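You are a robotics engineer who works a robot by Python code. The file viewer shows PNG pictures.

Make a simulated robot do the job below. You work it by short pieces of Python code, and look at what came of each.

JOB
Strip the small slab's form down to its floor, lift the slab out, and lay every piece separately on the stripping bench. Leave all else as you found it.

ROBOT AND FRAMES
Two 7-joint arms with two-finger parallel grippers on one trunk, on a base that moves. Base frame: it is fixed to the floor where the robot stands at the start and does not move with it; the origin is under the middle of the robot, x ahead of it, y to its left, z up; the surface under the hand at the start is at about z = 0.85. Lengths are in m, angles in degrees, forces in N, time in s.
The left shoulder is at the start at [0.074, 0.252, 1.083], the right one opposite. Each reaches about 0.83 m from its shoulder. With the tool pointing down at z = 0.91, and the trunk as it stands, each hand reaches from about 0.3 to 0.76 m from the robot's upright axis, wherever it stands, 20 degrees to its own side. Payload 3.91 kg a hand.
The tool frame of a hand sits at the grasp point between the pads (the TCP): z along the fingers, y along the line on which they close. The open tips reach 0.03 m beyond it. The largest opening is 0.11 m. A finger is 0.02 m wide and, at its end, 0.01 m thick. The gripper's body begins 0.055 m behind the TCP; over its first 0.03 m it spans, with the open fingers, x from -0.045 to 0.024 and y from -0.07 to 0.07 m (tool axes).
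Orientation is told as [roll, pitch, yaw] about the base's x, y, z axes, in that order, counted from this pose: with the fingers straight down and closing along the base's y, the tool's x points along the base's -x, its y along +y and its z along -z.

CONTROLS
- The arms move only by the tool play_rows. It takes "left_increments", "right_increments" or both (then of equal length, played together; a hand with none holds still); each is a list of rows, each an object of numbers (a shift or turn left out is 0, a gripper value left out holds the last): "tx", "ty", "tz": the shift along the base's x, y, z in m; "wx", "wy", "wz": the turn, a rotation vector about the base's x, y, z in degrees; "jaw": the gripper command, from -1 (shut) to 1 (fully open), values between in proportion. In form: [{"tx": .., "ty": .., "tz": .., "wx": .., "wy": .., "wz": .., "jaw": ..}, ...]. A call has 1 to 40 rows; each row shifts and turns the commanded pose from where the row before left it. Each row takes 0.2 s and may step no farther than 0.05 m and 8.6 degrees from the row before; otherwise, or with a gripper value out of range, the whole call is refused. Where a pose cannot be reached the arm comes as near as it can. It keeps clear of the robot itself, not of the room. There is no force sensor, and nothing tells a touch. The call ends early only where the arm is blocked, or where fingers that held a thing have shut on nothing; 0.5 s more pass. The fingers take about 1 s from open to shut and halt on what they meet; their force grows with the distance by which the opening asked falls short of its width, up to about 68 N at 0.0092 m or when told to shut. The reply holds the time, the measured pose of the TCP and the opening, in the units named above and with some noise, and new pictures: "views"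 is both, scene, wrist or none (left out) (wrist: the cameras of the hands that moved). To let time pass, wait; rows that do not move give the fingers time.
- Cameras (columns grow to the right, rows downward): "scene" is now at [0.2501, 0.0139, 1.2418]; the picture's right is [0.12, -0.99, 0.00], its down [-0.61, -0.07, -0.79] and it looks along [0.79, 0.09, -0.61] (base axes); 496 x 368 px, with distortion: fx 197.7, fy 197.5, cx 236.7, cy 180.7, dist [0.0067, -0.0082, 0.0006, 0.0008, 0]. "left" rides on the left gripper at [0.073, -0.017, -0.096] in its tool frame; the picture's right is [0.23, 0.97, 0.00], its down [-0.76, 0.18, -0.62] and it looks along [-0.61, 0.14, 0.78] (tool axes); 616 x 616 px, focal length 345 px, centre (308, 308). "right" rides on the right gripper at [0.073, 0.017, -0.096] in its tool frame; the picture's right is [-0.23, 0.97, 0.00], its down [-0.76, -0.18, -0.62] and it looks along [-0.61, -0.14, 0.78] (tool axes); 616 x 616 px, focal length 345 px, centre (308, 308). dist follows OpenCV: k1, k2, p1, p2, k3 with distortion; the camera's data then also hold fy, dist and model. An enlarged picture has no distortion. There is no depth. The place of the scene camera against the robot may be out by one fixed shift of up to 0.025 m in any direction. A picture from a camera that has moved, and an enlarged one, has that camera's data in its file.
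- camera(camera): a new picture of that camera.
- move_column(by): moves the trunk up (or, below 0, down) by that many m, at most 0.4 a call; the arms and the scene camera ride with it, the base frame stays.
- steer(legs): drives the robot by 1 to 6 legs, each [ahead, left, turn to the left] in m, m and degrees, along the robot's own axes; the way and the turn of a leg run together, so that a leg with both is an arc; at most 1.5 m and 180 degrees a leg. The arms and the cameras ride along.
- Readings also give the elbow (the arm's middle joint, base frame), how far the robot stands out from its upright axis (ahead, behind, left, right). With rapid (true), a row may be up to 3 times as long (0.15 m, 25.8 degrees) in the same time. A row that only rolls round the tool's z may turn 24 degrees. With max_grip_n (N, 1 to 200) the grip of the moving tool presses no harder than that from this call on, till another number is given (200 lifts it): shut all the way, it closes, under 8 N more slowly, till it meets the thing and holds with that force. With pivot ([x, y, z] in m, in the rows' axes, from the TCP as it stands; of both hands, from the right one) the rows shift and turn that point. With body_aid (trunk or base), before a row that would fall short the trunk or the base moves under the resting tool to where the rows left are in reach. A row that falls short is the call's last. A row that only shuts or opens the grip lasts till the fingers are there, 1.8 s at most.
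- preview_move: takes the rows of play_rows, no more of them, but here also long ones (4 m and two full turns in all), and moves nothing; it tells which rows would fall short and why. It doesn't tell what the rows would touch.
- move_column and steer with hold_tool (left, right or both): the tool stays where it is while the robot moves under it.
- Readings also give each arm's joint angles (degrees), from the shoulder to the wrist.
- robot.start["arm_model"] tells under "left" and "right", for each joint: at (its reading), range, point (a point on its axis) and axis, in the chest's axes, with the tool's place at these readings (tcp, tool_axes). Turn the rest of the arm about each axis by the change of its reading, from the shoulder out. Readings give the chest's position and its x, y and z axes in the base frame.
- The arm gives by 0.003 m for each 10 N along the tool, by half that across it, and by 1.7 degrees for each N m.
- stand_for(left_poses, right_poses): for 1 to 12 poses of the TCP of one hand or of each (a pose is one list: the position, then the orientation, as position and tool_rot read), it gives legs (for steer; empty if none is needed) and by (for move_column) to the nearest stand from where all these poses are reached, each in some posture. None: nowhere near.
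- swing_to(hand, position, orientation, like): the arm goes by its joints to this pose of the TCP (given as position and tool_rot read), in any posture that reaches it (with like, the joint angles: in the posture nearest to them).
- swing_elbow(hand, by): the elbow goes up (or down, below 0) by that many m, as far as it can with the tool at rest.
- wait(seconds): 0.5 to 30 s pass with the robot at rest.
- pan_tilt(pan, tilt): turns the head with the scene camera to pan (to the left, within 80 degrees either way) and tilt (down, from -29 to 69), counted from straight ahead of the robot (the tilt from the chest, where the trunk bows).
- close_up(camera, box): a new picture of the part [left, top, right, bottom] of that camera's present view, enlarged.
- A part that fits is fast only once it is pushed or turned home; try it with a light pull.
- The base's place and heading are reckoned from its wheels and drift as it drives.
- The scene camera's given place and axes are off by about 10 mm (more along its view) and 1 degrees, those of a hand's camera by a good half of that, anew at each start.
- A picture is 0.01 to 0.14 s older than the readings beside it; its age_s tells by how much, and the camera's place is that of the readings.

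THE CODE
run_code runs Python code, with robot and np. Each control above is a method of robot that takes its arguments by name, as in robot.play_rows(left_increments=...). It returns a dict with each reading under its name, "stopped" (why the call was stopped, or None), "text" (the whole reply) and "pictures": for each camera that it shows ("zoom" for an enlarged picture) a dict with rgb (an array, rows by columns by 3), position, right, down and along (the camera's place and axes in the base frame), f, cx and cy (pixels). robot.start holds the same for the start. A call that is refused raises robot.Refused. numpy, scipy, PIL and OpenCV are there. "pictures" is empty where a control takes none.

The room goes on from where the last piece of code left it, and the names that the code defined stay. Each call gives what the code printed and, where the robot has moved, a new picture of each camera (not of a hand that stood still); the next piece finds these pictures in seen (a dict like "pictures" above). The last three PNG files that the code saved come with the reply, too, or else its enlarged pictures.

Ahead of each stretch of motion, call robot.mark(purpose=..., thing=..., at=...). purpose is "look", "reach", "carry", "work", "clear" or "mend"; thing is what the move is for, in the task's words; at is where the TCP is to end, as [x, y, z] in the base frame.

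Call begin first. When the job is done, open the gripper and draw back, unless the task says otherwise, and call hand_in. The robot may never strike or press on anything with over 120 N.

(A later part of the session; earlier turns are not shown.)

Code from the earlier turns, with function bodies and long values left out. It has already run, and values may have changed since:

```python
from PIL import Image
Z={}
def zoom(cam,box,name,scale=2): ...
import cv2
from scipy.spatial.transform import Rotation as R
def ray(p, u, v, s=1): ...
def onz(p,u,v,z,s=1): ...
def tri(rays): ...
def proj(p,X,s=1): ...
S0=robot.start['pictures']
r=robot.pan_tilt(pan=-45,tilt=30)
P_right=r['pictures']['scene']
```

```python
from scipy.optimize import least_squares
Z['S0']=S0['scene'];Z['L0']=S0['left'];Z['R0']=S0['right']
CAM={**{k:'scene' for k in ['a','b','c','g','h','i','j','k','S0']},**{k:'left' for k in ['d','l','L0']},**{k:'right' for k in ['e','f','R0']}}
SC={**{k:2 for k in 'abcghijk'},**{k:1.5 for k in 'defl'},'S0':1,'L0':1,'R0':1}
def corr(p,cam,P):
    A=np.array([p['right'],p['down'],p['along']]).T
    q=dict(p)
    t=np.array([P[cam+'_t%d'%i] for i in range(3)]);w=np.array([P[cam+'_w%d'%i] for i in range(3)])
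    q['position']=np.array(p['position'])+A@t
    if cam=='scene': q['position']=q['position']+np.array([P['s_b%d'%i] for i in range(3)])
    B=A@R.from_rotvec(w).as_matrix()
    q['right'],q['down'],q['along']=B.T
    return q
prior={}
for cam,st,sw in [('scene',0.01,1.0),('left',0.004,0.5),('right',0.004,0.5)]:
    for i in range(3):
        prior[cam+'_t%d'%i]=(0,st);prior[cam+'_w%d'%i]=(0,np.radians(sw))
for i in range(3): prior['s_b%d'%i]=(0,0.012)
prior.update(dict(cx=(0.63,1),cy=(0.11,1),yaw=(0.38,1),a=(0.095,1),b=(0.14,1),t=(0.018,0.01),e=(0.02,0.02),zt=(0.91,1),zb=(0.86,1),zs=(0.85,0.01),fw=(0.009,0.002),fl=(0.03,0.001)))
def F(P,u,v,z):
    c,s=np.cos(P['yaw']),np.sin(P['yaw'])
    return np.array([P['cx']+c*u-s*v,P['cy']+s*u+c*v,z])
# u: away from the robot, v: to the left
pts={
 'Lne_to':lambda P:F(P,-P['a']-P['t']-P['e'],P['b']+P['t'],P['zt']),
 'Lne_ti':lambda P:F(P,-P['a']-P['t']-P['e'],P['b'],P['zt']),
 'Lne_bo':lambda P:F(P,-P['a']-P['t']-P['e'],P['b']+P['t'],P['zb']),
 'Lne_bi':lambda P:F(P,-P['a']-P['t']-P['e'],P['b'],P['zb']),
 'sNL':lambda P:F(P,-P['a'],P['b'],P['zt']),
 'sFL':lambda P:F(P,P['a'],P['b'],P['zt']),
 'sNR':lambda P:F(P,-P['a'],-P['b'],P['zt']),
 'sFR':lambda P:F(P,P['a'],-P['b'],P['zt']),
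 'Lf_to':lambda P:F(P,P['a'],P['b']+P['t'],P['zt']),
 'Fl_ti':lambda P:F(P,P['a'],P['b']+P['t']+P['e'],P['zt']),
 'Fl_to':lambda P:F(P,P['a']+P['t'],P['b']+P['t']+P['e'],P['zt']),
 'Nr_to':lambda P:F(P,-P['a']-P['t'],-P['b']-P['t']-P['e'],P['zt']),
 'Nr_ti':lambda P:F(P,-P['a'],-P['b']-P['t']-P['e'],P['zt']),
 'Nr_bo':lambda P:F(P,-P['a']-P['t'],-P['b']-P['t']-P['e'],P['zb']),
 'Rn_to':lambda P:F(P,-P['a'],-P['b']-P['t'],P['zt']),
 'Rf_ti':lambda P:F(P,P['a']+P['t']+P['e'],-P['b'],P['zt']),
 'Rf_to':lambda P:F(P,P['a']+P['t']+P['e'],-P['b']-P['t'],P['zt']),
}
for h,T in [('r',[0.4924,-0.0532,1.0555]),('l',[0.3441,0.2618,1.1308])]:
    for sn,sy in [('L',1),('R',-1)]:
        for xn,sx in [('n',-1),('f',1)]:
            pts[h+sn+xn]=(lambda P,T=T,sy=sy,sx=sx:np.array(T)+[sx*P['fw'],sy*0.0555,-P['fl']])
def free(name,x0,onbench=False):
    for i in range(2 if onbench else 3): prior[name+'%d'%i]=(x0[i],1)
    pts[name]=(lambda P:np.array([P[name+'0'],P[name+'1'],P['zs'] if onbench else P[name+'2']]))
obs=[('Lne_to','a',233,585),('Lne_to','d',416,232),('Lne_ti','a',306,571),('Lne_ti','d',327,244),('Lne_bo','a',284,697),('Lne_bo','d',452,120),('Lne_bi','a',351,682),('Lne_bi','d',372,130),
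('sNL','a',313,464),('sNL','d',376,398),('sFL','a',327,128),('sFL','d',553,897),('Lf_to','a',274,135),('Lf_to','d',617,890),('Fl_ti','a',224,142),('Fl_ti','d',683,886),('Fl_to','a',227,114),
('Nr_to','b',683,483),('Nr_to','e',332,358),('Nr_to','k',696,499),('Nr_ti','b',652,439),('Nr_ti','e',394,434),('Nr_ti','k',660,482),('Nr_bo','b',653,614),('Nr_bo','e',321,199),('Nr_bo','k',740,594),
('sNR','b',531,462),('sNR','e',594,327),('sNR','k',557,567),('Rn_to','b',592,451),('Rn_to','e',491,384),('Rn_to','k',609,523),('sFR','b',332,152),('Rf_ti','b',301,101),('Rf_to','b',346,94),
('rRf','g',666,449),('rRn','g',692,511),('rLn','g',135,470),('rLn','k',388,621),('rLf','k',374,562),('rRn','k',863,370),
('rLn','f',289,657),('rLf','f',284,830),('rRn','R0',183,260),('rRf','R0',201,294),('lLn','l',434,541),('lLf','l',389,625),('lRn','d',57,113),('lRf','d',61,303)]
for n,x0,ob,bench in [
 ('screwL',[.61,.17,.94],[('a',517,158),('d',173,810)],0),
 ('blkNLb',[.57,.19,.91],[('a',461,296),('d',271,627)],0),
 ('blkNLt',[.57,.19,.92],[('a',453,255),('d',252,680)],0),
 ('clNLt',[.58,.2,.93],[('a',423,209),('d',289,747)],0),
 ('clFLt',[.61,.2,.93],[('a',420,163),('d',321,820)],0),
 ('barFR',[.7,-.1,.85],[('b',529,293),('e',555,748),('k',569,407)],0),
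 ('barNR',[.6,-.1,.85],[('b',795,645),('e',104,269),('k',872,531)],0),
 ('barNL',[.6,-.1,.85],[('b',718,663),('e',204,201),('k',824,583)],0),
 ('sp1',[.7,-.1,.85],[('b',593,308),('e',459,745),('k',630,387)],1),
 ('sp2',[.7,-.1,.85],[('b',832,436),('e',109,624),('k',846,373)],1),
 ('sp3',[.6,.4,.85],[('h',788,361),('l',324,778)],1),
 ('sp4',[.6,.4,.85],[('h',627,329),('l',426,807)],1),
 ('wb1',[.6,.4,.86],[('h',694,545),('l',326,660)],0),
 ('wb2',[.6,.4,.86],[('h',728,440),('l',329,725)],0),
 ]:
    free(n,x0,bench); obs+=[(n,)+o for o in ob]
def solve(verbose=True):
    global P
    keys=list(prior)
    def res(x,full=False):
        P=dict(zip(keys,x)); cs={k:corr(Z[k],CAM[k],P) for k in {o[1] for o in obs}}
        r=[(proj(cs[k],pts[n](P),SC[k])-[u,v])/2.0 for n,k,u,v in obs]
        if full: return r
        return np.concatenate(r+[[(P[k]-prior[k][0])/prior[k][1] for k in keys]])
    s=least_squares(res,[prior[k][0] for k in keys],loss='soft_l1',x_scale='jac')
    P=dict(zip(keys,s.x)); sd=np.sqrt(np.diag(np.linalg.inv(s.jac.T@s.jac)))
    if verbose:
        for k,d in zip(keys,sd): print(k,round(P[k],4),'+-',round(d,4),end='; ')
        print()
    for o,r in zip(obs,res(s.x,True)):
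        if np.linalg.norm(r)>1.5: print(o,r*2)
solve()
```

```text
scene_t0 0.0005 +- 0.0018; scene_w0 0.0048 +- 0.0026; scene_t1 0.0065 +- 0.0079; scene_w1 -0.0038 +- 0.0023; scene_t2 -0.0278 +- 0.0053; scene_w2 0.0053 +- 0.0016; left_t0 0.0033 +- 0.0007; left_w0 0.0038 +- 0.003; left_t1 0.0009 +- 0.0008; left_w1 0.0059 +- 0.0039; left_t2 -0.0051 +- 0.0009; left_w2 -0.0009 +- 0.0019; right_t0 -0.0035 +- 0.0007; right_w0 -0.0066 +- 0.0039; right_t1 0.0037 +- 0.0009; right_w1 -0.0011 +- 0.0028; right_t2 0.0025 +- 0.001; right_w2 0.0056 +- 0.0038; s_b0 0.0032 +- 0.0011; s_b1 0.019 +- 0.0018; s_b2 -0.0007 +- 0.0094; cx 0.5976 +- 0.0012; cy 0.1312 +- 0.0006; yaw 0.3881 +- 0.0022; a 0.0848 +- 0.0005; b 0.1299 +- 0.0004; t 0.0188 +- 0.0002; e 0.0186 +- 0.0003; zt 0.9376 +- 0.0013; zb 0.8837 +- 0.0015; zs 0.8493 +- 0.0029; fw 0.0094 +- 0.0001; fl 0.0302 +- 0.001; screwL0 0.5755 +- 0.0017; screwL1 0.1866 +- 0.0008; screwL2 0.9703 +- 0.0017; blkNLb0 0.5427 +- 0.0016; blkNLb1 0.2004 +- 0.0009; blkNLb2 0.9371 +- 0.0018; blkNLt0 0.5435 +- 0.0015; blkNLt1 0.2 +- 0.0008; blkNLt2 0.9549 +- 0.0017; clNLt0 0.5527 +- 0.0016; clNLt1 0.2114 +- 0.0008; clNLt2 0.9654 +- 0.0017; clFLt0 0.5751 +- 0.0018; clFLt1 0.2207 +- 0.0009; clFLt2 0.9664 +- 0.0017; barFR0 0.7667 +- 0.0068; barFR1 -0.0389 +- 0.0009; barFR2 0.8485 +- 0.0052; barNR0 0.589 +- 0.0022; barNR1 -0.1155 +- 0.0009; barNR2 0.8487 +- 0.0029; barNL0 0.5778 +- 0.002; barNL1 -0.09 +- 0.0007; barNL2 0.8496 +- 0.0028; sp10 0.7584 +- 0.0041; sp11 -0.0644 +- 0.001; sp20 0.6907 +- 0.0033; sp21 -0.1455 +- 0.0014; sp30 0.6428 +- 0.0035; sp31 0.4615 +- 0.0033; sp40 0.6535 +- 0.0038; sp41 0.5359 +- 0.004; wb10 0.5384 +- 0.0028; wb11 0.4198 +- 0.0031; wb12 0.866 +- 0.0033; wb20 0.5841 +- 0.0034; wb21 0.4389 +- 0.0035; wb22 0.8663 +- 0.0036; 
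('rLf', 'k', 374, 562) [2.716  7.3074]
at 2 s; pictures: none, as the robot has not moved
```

```python
def C(k): return corr(Z[k],CAM[k],P)
def UV(X):
    c,s=np.cos(P['yaw']),np.sin(P['yaw']); d=np.array(X)[:2]-[P['cx'],P['cy']]
    return np.array([c*d[0]+s*d[1],-s*d[0]+c*d[1],X[2]])
def m(k,u,v,z): return UV(onz(C(k),u,v,z,SC[k]))
for n in ['screwL','blkNLb','blkNLt','clNLt','clFLt','barFR','barNR','barNL']: print(n,UV(pts[n](P)))
print('cleat top', [m('c',*p,0.966) for p in [(106,319),(110,396),(777,281),(747,211)]])
print('cleat bot', [m('c',*p,0.955) for p in [(120,436),(778,321)]])
print('blk top', [m('c',*p,0.955) for p in [(161,471),(759,364)]])
print('blk bot', [m('c',*p,0.9376) for p in [(174,541),(764,430)]], m('d',334,769,0.9376))
print('pipe base',[m('c',*p,0.9376) for p in [(837,232),(979,232),(912,270)]])
for z in [0.96,0.965,0.97,0.975]: print('pipe top',z,m('c',909,122,z),np.linalg.norm(m('c',839,122,z)-m('c',979,122,z)))
print('bench',[m('S0',*p,0.85) for p in [(87,321),(135,150),(300,133)]], m('i',897,507,0.85),m('l',254,149,0.85),m('h',940,2,0.85),m('i',390,228,0.85))
print('pins',m('a',470,582,0.893),m('b',412,650,0.893),m('d',236,242,0.893),m('d',505,341,0.893),m('d',610,714,0.893))
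def ortho(keys,z,u0,u1,v0,v1,res=0.0015):
    us=np.arange(u1,u0,-res);vs=np.arange(v1,v0,-res)
    V,U=np.meshgrid(vs,us)
    c,s=np.cos(P['yaw']),np.sin(P['yaw'])
    X=np.stack([P['cx']+c*U-s*V,P['cy']+s*U+c*V,np.full_like(U,z)],-1)
    p=C(keys)
    q=proj(p,X.reshape(-1,3)).astype(np.float32)
    im=cv2.remap(p['rgb'],q[0].reshape(U.shape),q[1].reshape(U.shape),cv2.INTER_CUBIC)
    im=np.ascontiguousarray(im)
    for u in np.arange(np.ceil(u0*10)/10,u1,0.1):
        y=int((u1-u)/res);cv2.line(im,(0,y),(im.shape[1],y),(0,255,255),1);cv2.putText(im,'u%.1f'%u,(0,y-2),0,0.45,(255,0,0),1)
    for v in np.arange(np.ceil(v0*10)/10,v1,0.1):
        x=int((v1-v)/res);cv2.line(im,(x,0),(x,im.shape[0]),(0,255,255),1);cv2.putText(im,'v%.1f'%v,(x+2,12),0,0.45,(255,0,0),1)
    return im
Image.fromarray(ortho('S0',0.85,-0.35,0.65,-1.0,0.45)).save('o.png')
```

```text
screwL [0.0006 0.0596 0.9703]
blkNLb [-0.0246  0.0848  0.9371]
blkNLt [-0.024   0.0841  0.9549]
clNLt [-0.0112  0.0912  0.9654]
clFLt [0.0131 0.0913 0.9664]
barFR [ 0.0922 -0.2215  0.8485]
barNR [-0.1013 -0.2251  0.8487]
barNL [-0.102  -0.1973  0.8496]
cleat top [array([0.0124, 0.0916, 0.966 ]), array([-0.0127,  0.0915,  0.966 ]), array([-0.0127, -0.0418,  0.966 ]), array([ 0.0131, -0.0418,  0.966 ])]
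cleat bot [array([-0.0118,  0.0916,  0.955 ]), array([-0.012, -0.042,  0.955])]
blk top [array([-0.0246,  0.0843,  0.955 ]), array([-0.0247, -0.0347,  0.955 ])]
blk bot [array([-0.0257,  0.085 ,  0.9376]), array([-0.0253, -0.0352,  0.9376])] [0.025  0.0851 0.9376]
pipe base [array([ 0.0382, -0.0686,  0.9376]), array([ 0.0291, -0.1003,  0.9376]), array([ 0.0193, -0.081 ,  0.9376])]
pipe top 0.96 [ 0.0454 -0.088   0.96  ] 0.03229583392656861
pipe top 0.965 [ 0.0382 -0.0857  0.965 ] 0.031744705265766664
pipe top 0.97 [ 0.0309 -0.0834  0.97  ] 0.031193576604964697
pipe top 0.975 [ 0.0236 -0.0812  0.975 ] 0.030642447944162744
bench [array([-0.1898,  0.2676,  0.85  ]), array([0.4532, 0.2644, 0.85  ]), array([ 0.4112, -0.4917,  0.85  ])] [-0.1868 -0.7447  0.85  ] [-0.1905  0.2698  0.85  ] [0.4554 0.2696 0.85  ] [ 0.2418 -0.7442  0.85  ]
pins [-0.104   0.0937  0.893 ] [-0.104  -0.0902  0.893 ] [-0.1047  0.0936  0.893 ] [-0.0689  0.1491  0.893 ] [0.0591 0.1492 0.893 ]
at 2 s; pictures: o.png
```

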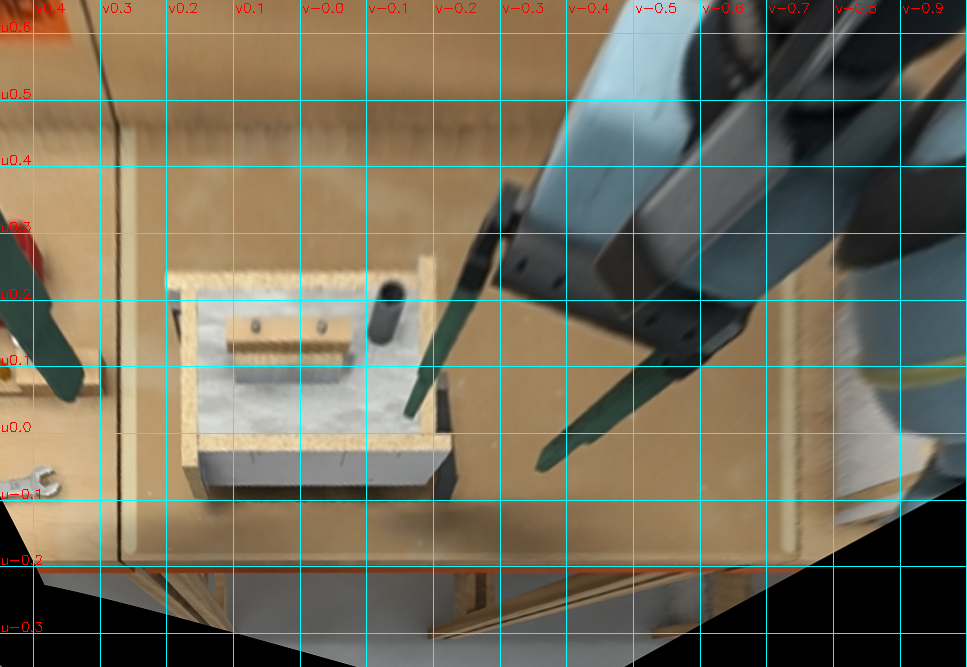

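```python
AM=robot.start['arm_model']
YAW=np.degrees(P['yaw'])
def rot(ax,a):
    ax=np.array(ax,float);ax/=np.linalg.norm(ax);K=np.array([[0,-ax[2],ax[1]],[ax[2],0,-ax[0]],[-ax[1],ax[0],0]])
    return np.eye(3)+np.sin(a)*K+(1-np.cos(a))*K@K
def fk(h,q,full=False):
    M=AM[h];Rr=np.eye(3);t=np.zeros(3);ps=[];axs=[]
    for i in range(7):
        p=np.array(M['point'][i]);a=np.array(M['axis'][i])
        ps.append(Rr@p+t);axs.append(Rr@a)
        Q=rot(a,np.radians(q[i]-M['at'][i]))
        t=t+Rr@(p-Q@p);Rr=Rr@Q
    X=Rr@np.array(M['tcp'])+t;T=Rr@np.array(M['tool_axes']).T
    return (X,T,ps,axs) if full else (X,T)
T0=np.diag([-1.,1,-1])
def Rz(d): return rot([0,0,1],np.radians(d))
def Rx(d): return rot([1,0,0],np.radians(d))
def Ry(d): return rot([0,1,0],np.radians(d))
CH_p=np.array([0.057-0.0011,0.0002+0.0056,1.0937]);CH_R=np.array(robot.start['chest axes']).T
def ik(h,X,T,q0,it=80):
    lo,hi=np.array(AM[h]['range']).T;q=np.array(q0,float);mid=(lo+hi)/2;hw=(hi-lo)/2
    for k in range(it):
        x,t,ps,axs=fk(h,q,True)
        e=np.r_[X-x,0.2*R.from_matrix(T@t.T).as_rotvec()]
        J=np.array([np.r_[np.cross(a,x-p),0.2*a] for p,a in zip(ps,axs)]).T
        Ji=J.T@np.linalg.inv(J@J.T+1e-4*np.eye(6))
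        g=-((q-mid)/hw)**7*0.15*(k<it-10)
        dq=Ji@e+(np.eye(7)-Ji@J)@g
        dq*=min(1,0.25/max(1e-9,np.abs(dq).max()))
        q=np.clip(q+np.degrees(dq),lo,hi)
    return q,np.linalg.norm(e),min((q-lo).min(),(hi-q).min())
def test(h,stand,uvz,psi,roll=0,pitch=0,q0=None):
    B=Rz(stand[2]);cp=np.array([stand[0],stand[1],0])+B@CH_p;cR=B@CH_R
    T=Rz(psi)@Ry(pitch)@Rx(roll)@T0
    q,e,mg=ik(h,cR.T@(np.array(uvz)-cp),cR.T@T,AM[h]['at'] if q0 is None else q0)
    el=cp+cR@fk(h,q,True)[2][3]
    return np.round(q),round(e,4),round(mg),el.round(2)
print(UV([0.0011,-0.0056,0]))
for st in [(-0.53,-0.10,0)]:
  for nm,h,p,psi,roll in [('nearTab','right',(-.094,-.16,.925),90,0),('rightTab','right',(.113,-.139,.925),0,0),('leftTab','left',(-.113,.139,.925),0,0),('farTab','left',(.094,.158,.925),-90,0),('farTab out','left',(.14,.158,.925),-90,0),
     ('pipe','right',(.034,-.085,.97),0,0),('pipeup','right',(.034,-.085,1.03),0,0),('blk','left',(0,.025,.972),-90,0),('blkup','left',(0,.025,1.03),-90,0),('blk','right',(0,.025,.972),90,0),('slab','right',(-.055,0,.935),90,0),('slab place','right',(-.12,-.4,.885),90,0),
     ('near lay','right',(.25,-.5,.885),90,-50),('near lay','right',(.25,-.5,.885),90,50),('near lay','right',(.3,-.45,.885),90,-50),('right lay','right',(.11,-.3,.885),0,50),('right lay','right',(.05,-.62,.885),0,50),('right lay','right',(.15,-.35,.885),90,-50),('right lay','right',(.15,-.5,.885),-90,50),
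     ('left lay','left',(.18,.15,.885),0,-50),('left lay','left',(-.11,.22,.885),0,-50),('far lay','left',(.3,.16,.885),-90,50),('far lay','left',(.36,.16,.885),-90,50),('far lay','left',(.17,.16,.885),-90,-50)]:
    print(nm,h,p,psi,roll,*test(h,st,p,psi,roll))
```

```text
[-0.6039  0.0991  0.    ]
nearTab right (-0.094, -0.16, 0.925) 90 0 [ 122.   26.  -86.  112.  -87.   94. -172.] 0.0412 0 [-0.14 -0.46  1.09]
rightTab right (0.113, -0.139, 0.925) 0 0 [ 126.    4.  -95.   49.  -83.   90. -135.] 0.0 25 [-0.12 -0.34  1.11]
leftTab left (-0.113, 0.139, 0.925) 0 0 [-25. 129.  56. 126. 104. -73.  67.] 0.0 18 [-0.26  0.4   1.2 ]
farTab left (0.094, 0.158, 0.925) -90 0 [-45. 147.  70.  72. 105. -83. -54.] 0.0 0 [-0.17  0.32  1.15]
farTab out left (0.14, 0.158, 0.925) -90 0 [-51. 147.  78.  56. 101. -87. -61.] 0.0708 0 [-0.16  0.31  1.12]
pipe right (0.034, -0.085, 0.97) 0 0 [ 133.    5.  -96.   69.  -77.   90. -117.] 0.0 25 [-0.13 -0.35  1.15]
pipeup right (0.034, -0.085, 1.03) 0 0 [ 140.    4.  -96.   65.  -71.   94. -119.] 0.0 21 [-0.14 -0.34  1.19]
blk left (0, 0.025, 0.972) -90 0 [-42. 147.  80.  94. 105. -88. -26.] 0.039 0 [-0.17  0.31  1.16]
blkup left (0, 0.025, 1.03) -90 0 [-37. 147.  82.  91. 110. -92. -28.] 0.0464 0 [-0.18  0.31  1.19]
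blk right (0, 0.025, 0.972) 90 0 [ 127.  -12.  -83.   56.  -88.   98. -172.] 0.1031 0 [-0.14 -0.25  1.12]
slab right (-0.055, 0, 0.935) 90 0 [ 124.   -3.  -86.   79.  -88.   94. -172.] 0.0553 0 [-0.13 -0.3   1.1 ]
slab place right (-0.12, -0.4, 0.885) 90 0 [ 116.   69.  -86.  127.  -92.   91. -172.] 0.139 0 [-0.31 -0.64  1.07]
near lay right (0.25, -0.5, 0.885) 90 -50 [ 136.   36. -141.   60.  -90.   14. -172.] 0.1998 0 [-0.18 -0.52  1.13]
near lay right (0.25, -0.5, 0.885) 90 50 [ 118.   26.  -68.   19.  -87.  115. -166.] 0.395 0 [-0.15 -0.47  1.08]
near lay right (0.3, -0.45, 0.885) 90 -50 [ 121.   27. -113.   40.  -90.   27. -172.] 0.261 0 [-0.15 -0.47  1.07]
right lay right (0.11, -0.3, 0.885) 0 50 [  93.   32.  -45.   62.  -77.   85. -161.] 0.0 11 [-0.19 -0.51  0.96]
right lay right (0.05, -0.62, 0.885) 0 50 [ 109.   43.  -44.    9.  -86.  113. -172.] 0.1177 0 [-0.2  -0.56  1.05]
right lay right (0.15, -0.35, 0.885) 90 -50 [ 146.   34. -141.   97. -140.   37. -170.] 0.0 2 [-0.19 -0.52  1.18]
right lay right (0.15, -0.5, 0.885) -90 50 [  95.   60.  -67.   91. -132.   48.  -50.] 0.0 32 [-0.28 -0.62  1.01]
left lay left (0.18, 0.15, 0.885) 0 -50 [-66. 147.  92.  25. 138. -86.  -5.] 0.1714 0 [-0.16  0.31  1.05]
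left lay left (-0.11, 0.22, 0.885) 0 -50 [-31. 100.  45. 111. 141. -57.   5.] 0.0 23 [-0.38  0.48  1.1 ]
far lay left (0.3, 0.16, 0.885) -90 50 [-61. 147.  76.  50.  64. -36. -44.] 0.1303 0 [-0.16  0.31  1.07]
far lay left (0.36, 0.16, 0.885) -90 50 [-63. 147.  78.  31.  76. -34. -60.] 0.269 0 [-0.16  0.31  1.06]
far lay left (0.17, 0.16, 0.885) -90 -50 [ -63.  147.   55.    2.  125. -115.  -85.] 0.3106 0 [-0.17  0.32  1.05]
at 2 s; pictures: none, as the robot has not moved
```

```python
robot.mark(purpose='reach',thing="small slab's form",at=[float(x) for x in F(P,-0.01,-0.148,1.055)])
r=robot.steer(legs=[[0.141,-0.176,22.2]])
print(r['text'])
r=robot.pan_tilt(pan=0,tilt=48)
print(r['text'])
x,y,hd=r['robot x, y, heading'];print(UV([x,y,0]),hd-YAW,UV(r['right_position']),UV(r['left_position']))
```

```text
clock: 4.1
left_position: [0.3859, 0.2306, 1.1296]
left_tool_rot: [0.0, 0.0, 23.0]
left_opening: 0.11
left_joint angles: [21.8, 131.7, 41.0, 123.1, 138.5, -86.9, 50.7]
left_elbow: [0.1029, 0.3599, 1.312]
right_position: [0.6451, -0.0023, 1.0564]
right_tool_rot: [0.0, -0.1, 23.0]
right_opening: 0.1102
right_joint angles: [123.9, 15.8, -65.5, 91.5, -86.2, 115.2, -102.9]
right_elbow: [0.6632, -0.2798, 1.1103]
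trunk travel left (down, up): [-0.347, 0.167]
robot x, y, heading: [0.1717, -0.1456, 22.7]
stands out: [0.536, 0.307, 0.565, 0.389]
chest position: [0.2237, -0.1228, 1.0935]
chest axes: [[0.7897, 0.3351, -0.514], [-0.3904, 0.9206, 0.0004], [0.4733, 0.2003, 0.8578]]
head pan, tilt: [-45.1, 30.0]
clock: 5.6
left_position: [0.3856, 0.2308, 1.1296]
left_tool_rot: [0.0, 0.0, 23.0]
left_opening: 0.11
left_joint angles: [21.7, 131.7, 41.0, 123.1, 138.5, -86.9, 50.7]
left_elbow: [0.1029, 0.3599, 1.312]
right_position: [0.645, -0.0022, 1.0566]
right_tool_rot: [0.0, -0.1, 23.0]
right_opening: 0.1102
right_joint angles: [123.9, 15.9, -65.5, 91.5, -86.2, 115.2, -102.9]
right_elbow: [0.6658, -0.2781, 1.1126]
trunk travel left (down, up): [-0.347, 0.167]
robot x, y, heading: [0.1719, -0.1457, 22.7]
stands out: [0.536, 0.307, 0.566, 0.389]
chest position: [0.2236, -0.1227, 1.0935]
chest axes: [[0.7898, 0.3351, -0.5137], [-0.3906, 0.9206, 0.0], [0.4729, 0.2007, 0.858]]
head pan, tilt: [0.0, 48.0]
[-0.4988 -0.0952  0.    ] 0.46376876206121764 [-0.0066 -0.1414  1.0566] [-0.1585  0.1724  1.1296]
at 6 s; pictures: scene, right, left
```

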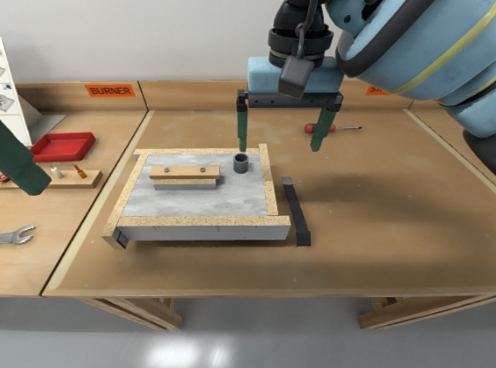

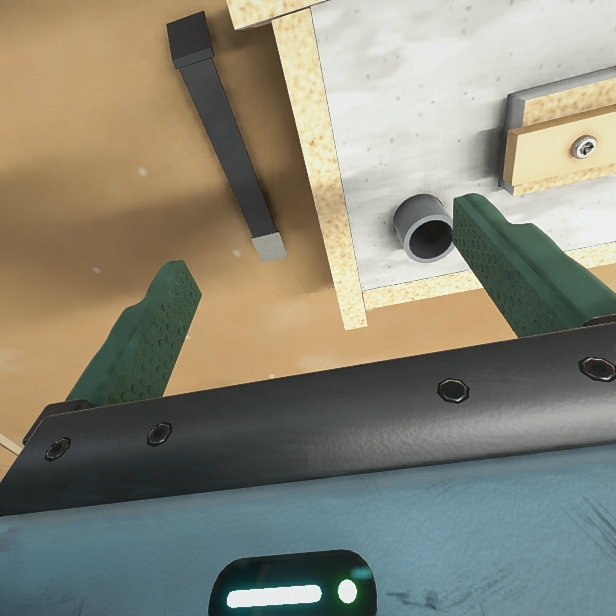

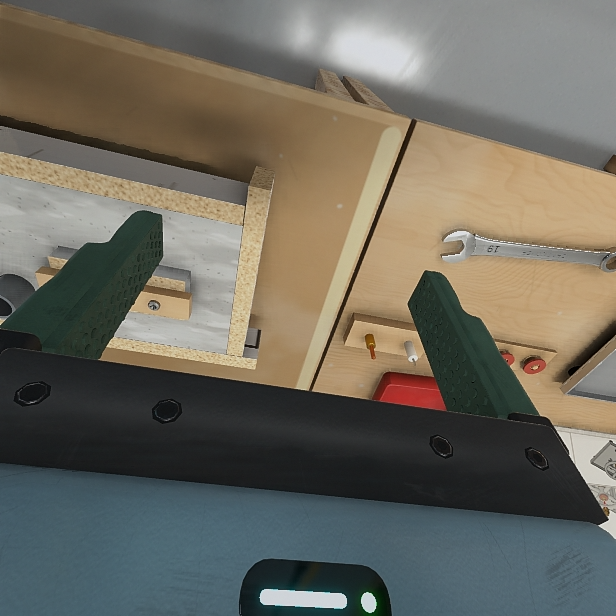

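```python
def zm(cam,box,name):
    s=2 if cam=='scene' else 1.5
    CAM[name]=cam;SC[name]=s
    return zoom(cam,box,name,s)
for k,cam in [('S1','scene'),('L1','left'),('R1','right')]:
    Z[k]=seen[cam];CAM[k]=cam;SC[k]=1
zm('scene',[95,110,335,260],'m')
zm('left',[130,150,360,380],'n')
zm('right',[200,0,540,340],'p')
```

```text
m 2.07 times; it has an f, cx and cy of its own (369, 496, 3)
n 2.68 times; it has an f, cx and cy of its own (616, 616, 3)
p 1.81 times; it has an f, cx and cy of its own (616, 616, 3)
at 6 s; pictures: m.png, n.png, p.png
```

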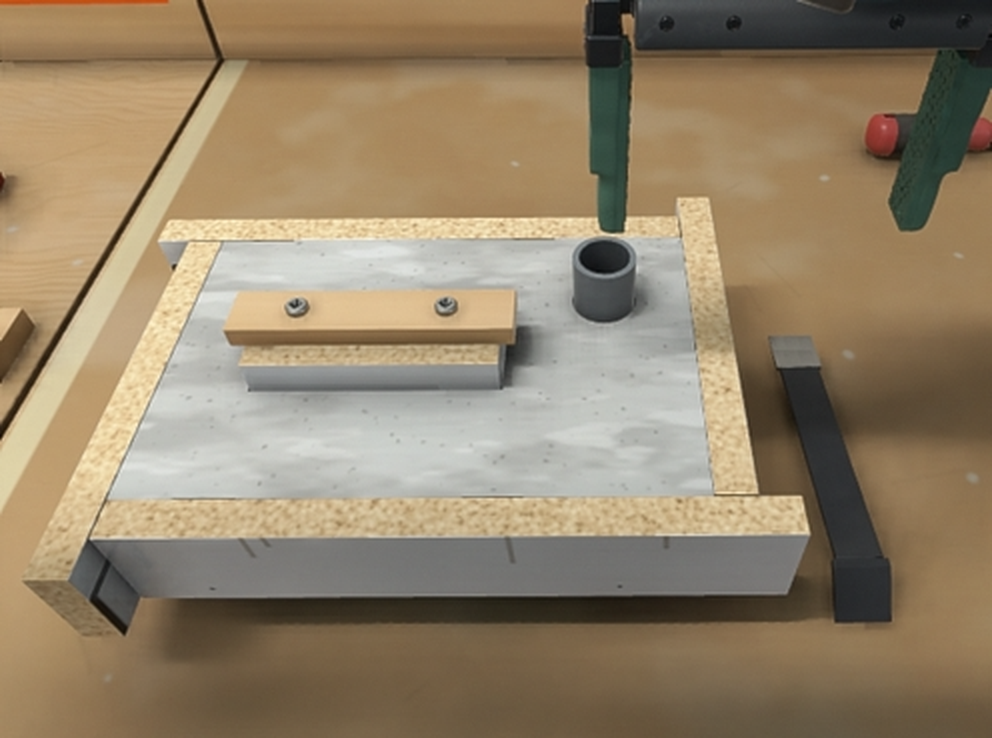

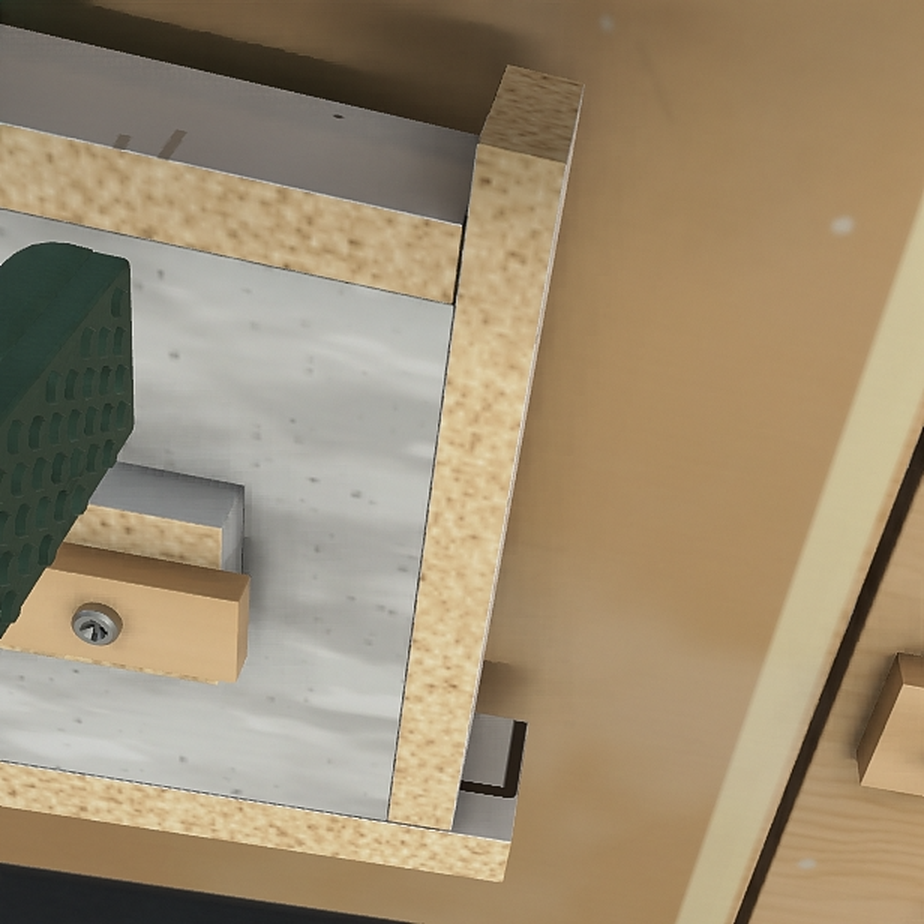

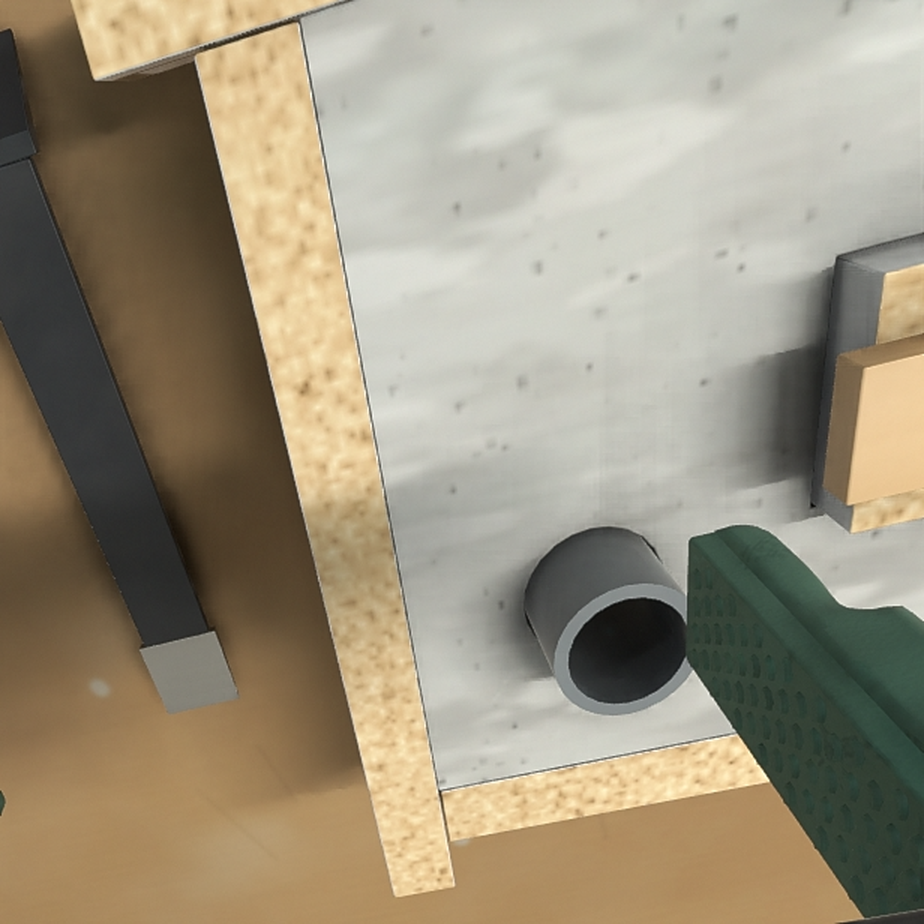

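```python
zm('scene',[290,70,420,160],'q')
zm('scene',[95,190,200,270],'r')
zm('scene',[215,170,325,260],'s')
```

```text
q 3.80 times; it has an f, cx and cy of its own (369, 496, 3)
r 4.61 times; it has an f, cx and cy of its own (369, 496, 3)
s 4.10 times; it has an f, cx and cy of its own (369, 496, 3)
at 6 s; pictures: q.png, r.png, s.png
```

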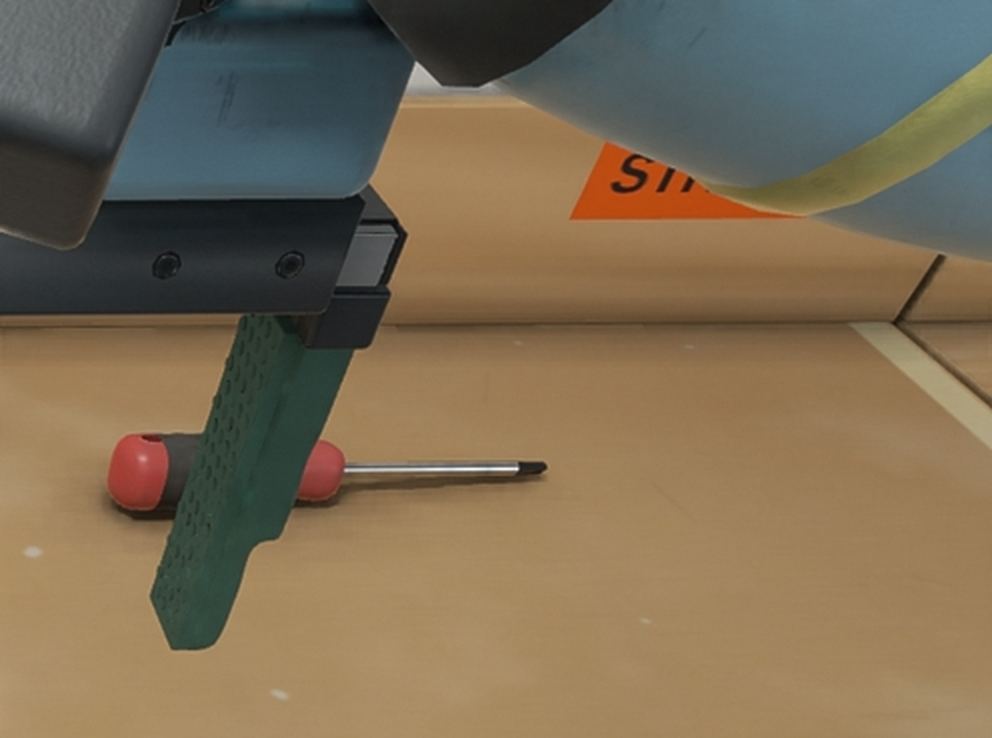

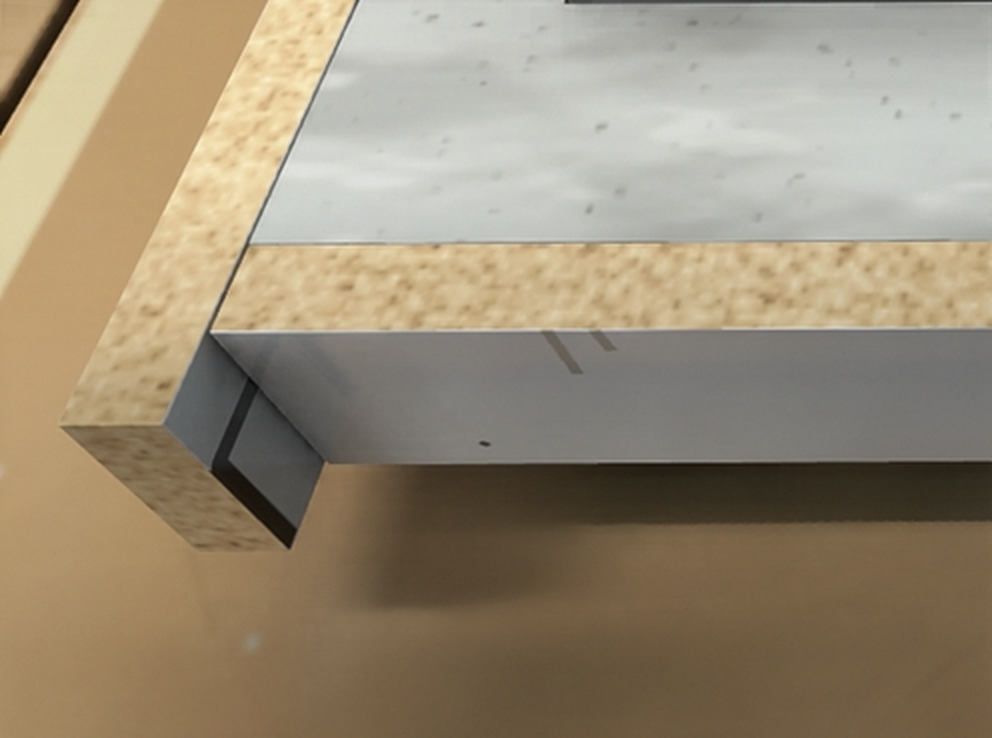

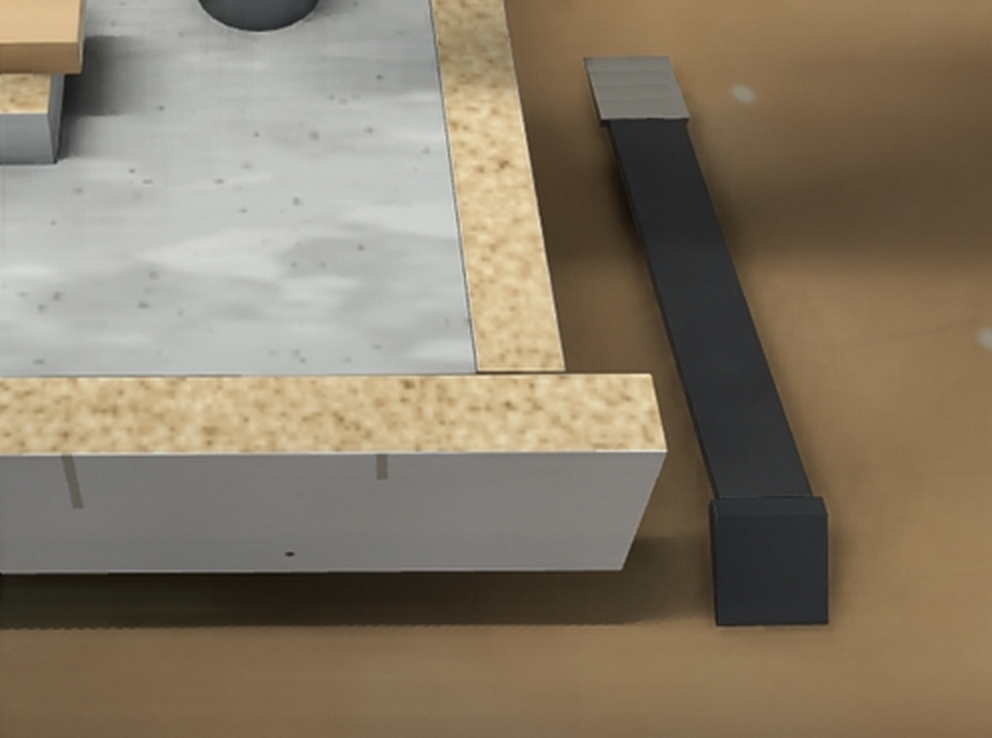

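```python
OLD=set('abcdefghijkl')|{'S0','L0','R0'}
for k in OLD: Z[k]['old']=True
prior.update(dict(dx=(0,0.01),dy=(0,0.01),dth=(0,0.02)))
HEAD=23.0
def drift(P,X): return Rz(np.degrees(P['dth']))@(np.array(X)-[0.6,0.13,0])+[0.6+P['dx'],0.13+P['dy'],0]
def corr(p,cam,P):
    A=np.array([p['right'],p['down'],p['along']]).T
    q=dict(p)
    t=np.array([P[cam+'_t%d'%i] for i in range(3)]);w=np.array([P[cam+'_w%d'%i] for i in range(3)])
    q['position']=np.array(p['position'])+A@t
    if cam=='scene': q['position']=q['position']+Rz(0 if p.get('old') else HEAD)@np.array([P['s_b%d'%i] for i in range(3)])
    B=A@R.from_rotvec(w).as_matrix()
    if p.get('old'):
        q['position']=drift(P,q['position']);B=Rz(np.degrees(P['dth']))@B
    q['right'],q['down'],q['along']=B.T
    return q
for h,T in [('r',[0.4924,-0.0532,1.0555]),('l',[0.3441,0.2618,1.1308])]:
    for sn,sy in [('L',1),('R',-1)]:
        for xn,sx in [('n',-1),('f',1)]:
            pts[h+sn+xn]=(lambda P,T=T,sy=sy,sx=sx:drift(P,np.array(T)+[sx*P['fw'],sy*0.0555,-P['fl']]))
free('pipeT',[.66,.06,.968]);free('screwR',[.6,.1,.97]);free('clNRt',[.6,.1,.97]);free('clFRt',[.6,.1,.97]);free('blkNRb',[.6,.1,.94])
obs=[o for o in obs if o[:2]!=('rLf','k')]
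obs+=[('Lne_to','r',61,427),('Lne_ti','r',163,424),('Lne_bo','r',196,550),('Lne_bi','r',291,549),('sNL','r',249,244),
('Nr_to','s',666,451),('Nr_ti','s',651,374),('Nr_bo','s',623,570),('sNR','s',476,373),('Rn_to','s',565,372),('barFR','s',668,56),('barNR','s',828,624),('barNL','s',716,625),('sp1','s',743,94),
('Fl_ti','m',159,242),('Fl_to','m',170,220),('Lf_to','m',187,241),('sFL','m',222,241),('sFR','m',682,237),('Rf_ti','m',677,198),('Rf_to','m',708,198),('pipeT','m',604,256),('pipeT','c',909,122),('pipeT','p',627,649),
('clNRt','m',516,329),('clFRt','m',517,290),('clNRt','c',777,281),('clFRt','c',747,211),('clNRt','p',863,365),('clFRt','p',847,505),('blkNRb','p',836,256),('blkNRb','c',764,430),('blkNRb','s',57,163),
('Lne_to','n',566,163),('Lne_ti','n',477,143),('Lne_bo','n',584,85),('Lne_bi','n',508,66),('sNL','n',454,303),('sFL','n',388,821),('Lf_to','n',452,830),('Fl_ti','n',511,842),('Fl_to','n',502,882),('blkNLb','n',244,486),('blkNLt','n',221,529),('clNLt','n',239,602),('clFLt','n',236,683),('screwL','n',95,630),('sp3','n',807,864),
('Nr_ti','p',95,79),('Rn_to','p',195,56),('sNR','p',300,19),('sFR','p',440,790),('Rf_ti','p',455,886),('Rf_to','p',395,896),('barFR','p',168,713),('sp1','p',99,688)]
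solve()
YAW=np.degrees(P['yaw']);print(YAW)
for n in ['pipeT','blkNLb','blkNRb','blkNLt','clNLt','clFLt','clNRt','clFRt','barFR','barNR','barNL']: print(n,UV(pts[n](P)))
print('screwdriver',m('q',108,470,0.865),m('q',548,467,0.865))
print('bench corner',m('q',893,322,0.85),m('S1',42,295,0.85),m('S1',490,295,0.85))
print('wrench',m('L1',441,240,0.853),m('L1',441,262,0.853),'wood',m('L1',353,313,0.85))
```

```text
scene_t0 -0.0016 +- 0.001; scene_w0 0.0043 +- 0.0019; scene_t1 -0.0225 +- 0.0018; scene_w1 -0.0066 +- 0.002; scene_t2 -0.0471 +- 0.0011; scene_w2 0.0072 +- 0.0012; left_t0 0.0029 +- 0.0005; left_w0 0.0009 +- 0.002; left_t1 0.0006 +- 0.0007; left_w1 0.0079 +- 0.0031; left_t2 -0.0049 +- 0.0009; left_w2 -0.0007 +- 0.0018; right_t0 -0.0045 +- 0.0005; right_w0 -0.0055 +- 0.0025; right_t1 0.0037 +- 0.0007; right_w1 0.0031 +- 0.0024; right_t2 0.002 +- 0.0009; right_w2 0.0126 +- 0.0024; s_b0 0.0021 +- 0.001; s_b1 0.0148 +- 0.001; s_b2 -0.0355 +- 0.002; cx 0.5933 +- 0.0005; cy 0.1375 +- 0.0004; yaw 0.4023 +- 0.0018; a 0.085 +- 0.0003; b 0.1297 +- 0.0003; t 0.0189 +- 0.0002; e 0.0183 +- 0.0002; zt 0.9374 +- 0.0012; zb 0.8837 +- 0.0013; zs 0.8493 +- 0.0022; fw 0.0094 +- 0.0001; fl 0.0301 +- 0.001; screwL0 0.5716 +- 0.0014; screwL1 0.1924 +- 0.0006; screwL2 0.9693 +- 0.0017; blkNLb0 0.5382 +- 0.0013; blkNLb1 0.2058 +- 0.0007; blkNLb2 0.9361 +- 0.0018; blkNLt0 0.5392 +- 0.0012; blkNLt1 0.2053 +- 0.0006; blkNLt2 0.9538 +- 0.0017; clNLt0 0.5481 +- 0.0013; clNLt1 0.2169 +- 0.0007; clNLt2 0.9644 +- 0.0017; clFLt0 0.5708 +- 0.0014; clFLt1 0.2267 +- 0.0007; clFLt2 0.9653 +- 0.0017; barFR0 0.7635 +- 0.0021; barFR1 -0.0296 +- 0.0006; barFR2 0.8494 +- 0.0023; barNR0 0.5859 +- 0.0016; barNR1 -0.1081 +- 0.0007; barNR2 0.8511 +- 0.0026; barNL0 0.5743 +- 0.0015; barNL1 -0.0829 +- 0.0006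; barNL2 0.8523 +- 0.0027; sp10 0.7564 +- 0.0022; sp11 -0.0553 +- 0.0007; sp20 0.6895 +- 0.002; sp21 -0.1373 +- 0.001; sp30 0.634 +- 0.0021; sp31 0.469 +- 0.0023; sp40 0.6435 +- 0.0024; sp41 0.5444 +- 0.0028; wb10 0.5304 +- 0.0024; wb11 0.4263 +- 0.0029; wb12 0.8653 +- 0.0032; wb20 0.576 +- 0.0029; wb21 0.4464 +- 0.0033; wb22 0.8656 +- 0.0034; dx -0.005 +- 0.0004; dy 0.0062 +- 0.0002; dth 0.016 +- 0.001; pipeT0 0.6582 +- 0.0008; pipeT1 0.0727 +- 0.0005; pipeT2 0.9672 +- 0.0014; screwR0 0.6 +- 1.0; screwR1 0.1 +- 1.0; screwR2 0.97 +- 1.0; clNRt0 0.5974 +- 0.0005; clNRt1 0.0933 +- 0.0005; clNRt2 0.9664 +- 0.0012; clFRt0 0.6213 +- 0.0006; clFRt1 0.1038 +- 0.0006; clFRt2 0.9664 +- 0.0013; blkNRb0 0.5837 +- 0.0005; blkNRb1 0.0947 +- 0.0005; blkNRb2 0.9375 +- 0.0013; 
('Lne_to', 'a', 233, 585) [-3.2404  0.6497]
('Lne_bi', 'd', 372, 130) [-1.7327  2.908 ]
('sNL', 'a', 313, 464) [-3.3074 -0.2231]
('sFL', 'd', 553, 897) [-3.2488 -0.3914]
('Fl_ti', 'd', 683, 886) [-3.209  -2.8016]
('Nr_ti', 'b', 652, 439) [-3.2602  0.5043]
('Nr_ti', 'e', 394, 434) [1.9157 2.5249]
('sNR', 'b', 531, 462) [-2.7788  2.339 ]
('rRn', 'k', 863, 370) [-3.545   0.0488]
('Lne_bo', 'r', 196, 550) [3.678  0.6993]
('Lne_bi', 'r', 291, 549) [3.2946 1.2067]
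('Nr_to', 's', 666, 451) [3.0847 0.2532]
('Lf_to', 'm', 187, 241) [ 4.2458 -0.1518]
('sNL', 'n', 454, 303) [2.6437 2.211 ]
('sp3', 'n', 807, 864) [3.2775 0.0755]
('Rn_to', 'p', 195, 56) [ 0.5631 -7.3303]
('sNR', 'p', 300, 19) [ 0.9781 -4.0721]
23.051097034145403
pipeT [ 0.0344 -0.085   0.9672]
blkNLb [-0.024   0.0844  0.9361]
blkNRb [-0.0256 -0.0356  0.9375]
blkNLt [-0.0232  0.0836  0.9538]
clNLt [-0.0105  0.0907  0.9644]
clFLt [0.0142 0.0909 0.9653]
clNRt [-0.0135 -0.0423  0.9664]
clFRt [ 0.0126 -0.042   0.9664]
barFR [ 0.0912 -0.2204  0.8494]
barNR [-0.103  -0.2231  0.8511]
barNL [-0.1037 -0.1953  0.8523]
screwdriver [ 0.298 -0.299  0.865] [ 0.2973 -0.4901  0.865 ]
bench corner [ 0.4485 -0.7364  0.85  ] [-0.1896  0.2672  0.85  ] [-0.194  -0.5123  0.85  ]
wrench [-0.0788  0.3558  0.853 ] [-0.0508  0.37    0.853 ] wood [0.0557 0.2889 0.85  ]
at 6 s; pictures: none, as the robot has not moved
```

```python
ST=r
def Tof(rpy): return R.from_euler('xyz',rpy,degrees=True).as_matrix()@T0
def meas(h,s=None):
    s=s or ST; return np.array(s[h+'_position']),Tof(s[h+'_tool_rot'])
X,T=meas('right')
for px in [(688,540),(688,657),(770,775),(860,905),(800,680),(920,850)]:
    o,d=ray(C('p'),*px,1.5);o=T.T@(o-X);d=T.T@d
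    print(px,o+d*(0.0555-o[1])/d[1])
def W(u,v,z): return F(P,u,v,z)
def O(psi,roll=0,pitch=0): return Rz(YAW+psi)@Ry(pitch)@Rx(roll)@T0
def J(w): return float(np.clip(2*w/0.11-1,-1,1))
CMD={h:meas(h) for h in ['left','right']};JAW={'left':1.0,'right':1.0}
def path(h,wps,vmax=0.04,wmax=7.5,vend=0.006,blend=0.04,acc=0.012,v0=0.006):
    # wps: list of (X,T or None,jaw or None); corners are rounded
    Xs=[CMD[h][0]];Ts=[CMD[h][1]];Js=[JAW[h]]
    for X,T,j in wps: Xs.append(np.array(X));Ts.append(Ts[-1] if T is None else T);Js.append(Js[-1] if j is None else j)
    n=len(wps)
    rv=[R.from_matrix(Ts[i+1]@Ts[i].T).as_rotvec() for i in range(n)]
    L=np.array([max(np.linalg.norm(Xs[i+1]-Xs[i]),np.degrees(np.linalg.norm(rv[i]))*vmax/wmax,1e-5) for i in range(n)])
    S=np.r_[0,np.cumsum(L)]
    def lin(s):
        i=min(np.searchsorted(S,s,'right')-1,n-1);f=(s-S[i])/L[i]
        return Xs[i]+f*(Xs[i+1]-Xs[i]),R.from_rotvec(f*rv[i]).as_matrix()@Ts[i],Js[i]+f*(Js[i+1]-Js[i])
    def mix(a,b,f): return a[0]+f*(b[0]-a[0]),R.from_rotvec(f*R.from_matrix(b[1]@a[1].T).as_rotvec()).as_matrix()@a[1],a[2]+f*(b[2]-a[2])
    def at(s):
        for i in range(1,n):
            b=min(blend,L[i-1]/2,L[i]/2)
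            if abs(s-S[i])<b:
                f=(s-S[i]+b)/(2*b);A,B,Cc=lin(S[i]-b),lin(S[i]),lin(S[i]+b)
                return mix(mix(A,B,f),mix(B,Cc,f),f)
        return lin(s)
    g=np.linspace(0,S[-1],400);v=np.minimum(vmax,np.minimum(np.sqrt(v0**2+2*acc*g),np.sqrt(vend**2+2*acc*0.6*(S[-1]-g))))
    t=np.r_[0,np.cumsum(np.diff(g)/((v[1:]+v[:-1])/2))];N=int(np.ceil(t[-1]-1e-6))
    return [at(s) for s in np.interp(np.arange(1,N+1)*t[-1]/N,t,g)]
def rows(h,ps):
    X,T=CMD[h];out=[]
    for x,t,j in ps:
        d=x-X;w=np.degrees(R.from_matrix(t@T.T).as_rotvec())
        out.append({k:float(round(v,6)) for k,v in zip(['tx','ty','tz','wx','wy','wz','jaw'],[*d,*w,np.clip(j,-1,1)])});X,T=x,t
    return out
def show(h):
    X,T=meas(h);Xc,Tc=CMD[h];B=Rz(YAW).T
    print(h,'at',UV(X),'rpy',R.from_matrix(B@T@T0.T).as_euler('xyz',degrees=True).round(1),'err mm',(B@(X-Xc)*1000).round(1),'deg',np.degrees(B@R.from_matrix(T@Tc.T).as_rotvec()).round(1),'open',ST[h+'_opening'],'q',ST[h+'_joint angles'],'elbow',UV(ST[h+'_elbow']).round(2))
def play(left=None,right=None,**kw):
    global ST
    d={h:list(p) for h,p in [('left',left),('right',right)] if p}
    N=max(len(p) for p in d.values())
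    for p in d.values(): p+= [p[-1]]*(N-len(p))
    for i in range(0,N,40):
        ST=robot.play_rows(**{h+'_increments':rows(h,p[i:i+40]) for h,p in d.items()},**kw)
        for h,p in d.items():
            e=p[i:i+40][-1];CMD[h]=(e[0],e[1]);JAW[h]=e[2]
        if ST['stopped']: print('STOPPED',ST['text']);break
    for h in d: show(h)
    print('rows',N,'clock',ST['clock'],'chest',ST['chest position'],ST['robot x, y, heading'])
    return not ST['stopped']
def prev(h,ps):
    r=robot.preview_move(**{h+'_increments':rows(h,ps)});print(len(ps),r['text']);return r
def grip(h,j,n=1): return [(CMD[h][0],CMD[h][1],j)]*n
def mark(p,th,X): robot.mark(purpose=p,thing=th,at=[float(round(x,4)) for x in X])
pR=path('right',[(W(0.121,-0.1392,1.02),O(0),J(0.05)),(W(0.121,-0.1392,0.975),None,None)])
prev('right',pR);
```

```text
(688, 540) [0.0103 0.0555 0.0285]
(688, 657) [-0.0073  0.0555  0.0273]
(770, 775) [-0.0075  0.0555 -0.0023]
(860, 905) [-0.0078  0.0555 -0.0251]
(800, 680) [ 0.0087  0.0555 -0.0071]
(920, 850) [ 0.0059  0.0555 -0.0323]
8 every row is in reach
at 6 s; pictures: scene
```

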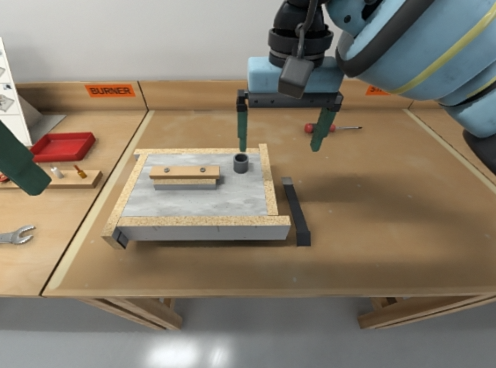

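```python
mark('reach',"form's right wall",W(0.117,-0.1392,0.915))
pR=path('right',[(W(0.119,-0.1392,1.03),O(0),J(0.05)),(W(0.119,-0.1392,0.975),None,None)])
play(right=pR)
def overlay(cam,box,name,segs):
    p=zm(cam,box,name);s=SC[name];im=np.array(Image.open(name+'.png'));c=C(name)
    for a,b in segs:
        if (a-c['position'])@c['along']<0.02 or (b-c['position'])@c['along']<0.02: continue
        cv2.line(im,tuple(np.round(proj(c,a,s)).astype(int).tolist()),tuple(np.round(proj(c,b,s)).astype(int).tolist()),(255,0,0),1)
    Image.fromarray(im).save(name+'.png')
def rect(u0,u1,v0,v1,z,n=6):
    c=[W(u0,v0,z),W(u1,v0,z),W(u1,v1,z),W(u0,v1,z)]
    return [(c[i]+(c[(i+1)%4]-c[i])*k/n,c[i]+(c[(i+1)%4]-c[i])*(k+1)/n) for i in range(4) for k in range(n)]
a_,b_,t_,e_,zt=P['a'],P['b'],P['t'],P['e'],P['zt']
WALL={'R':rect(-a_,a_+t_+e_,-b_-t_,-b_,zt),'N':rect(-a_-t_,-a_,-b_-t_-e_,b_,zt),'L':rect(-a_-t_-e_,a_,b_,b_+t_,zt),'F':rect(a_,a_+t_,-b_,b_+t_+e_,zt)}
ALL=sum(WALL.values(),[])
overlay('right',[150,100,470,420],'t',ALL)
```

```text
right at [ 0.119  -0.1381  0.9742] rpy [-0.2  0.1  0. ] err mm [ 0.   1.1 -0.8] deg [-0.2  0.1  0. ] open 0.049 q [127.9, 7.1, -86.7, 58.4, -86.4, 97.2, -128.4] elbow [-0.09 -0.36  1.12]
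rows 8 clock 7.6 chest [0.224, -0.1228, 1.0937] [0.1719, -0.1457, 22.7]
t 1.93 times; it has an f, cx and cy of its own (616, 616, 3)
at 8 s; pictures: scene, right, t.png
```

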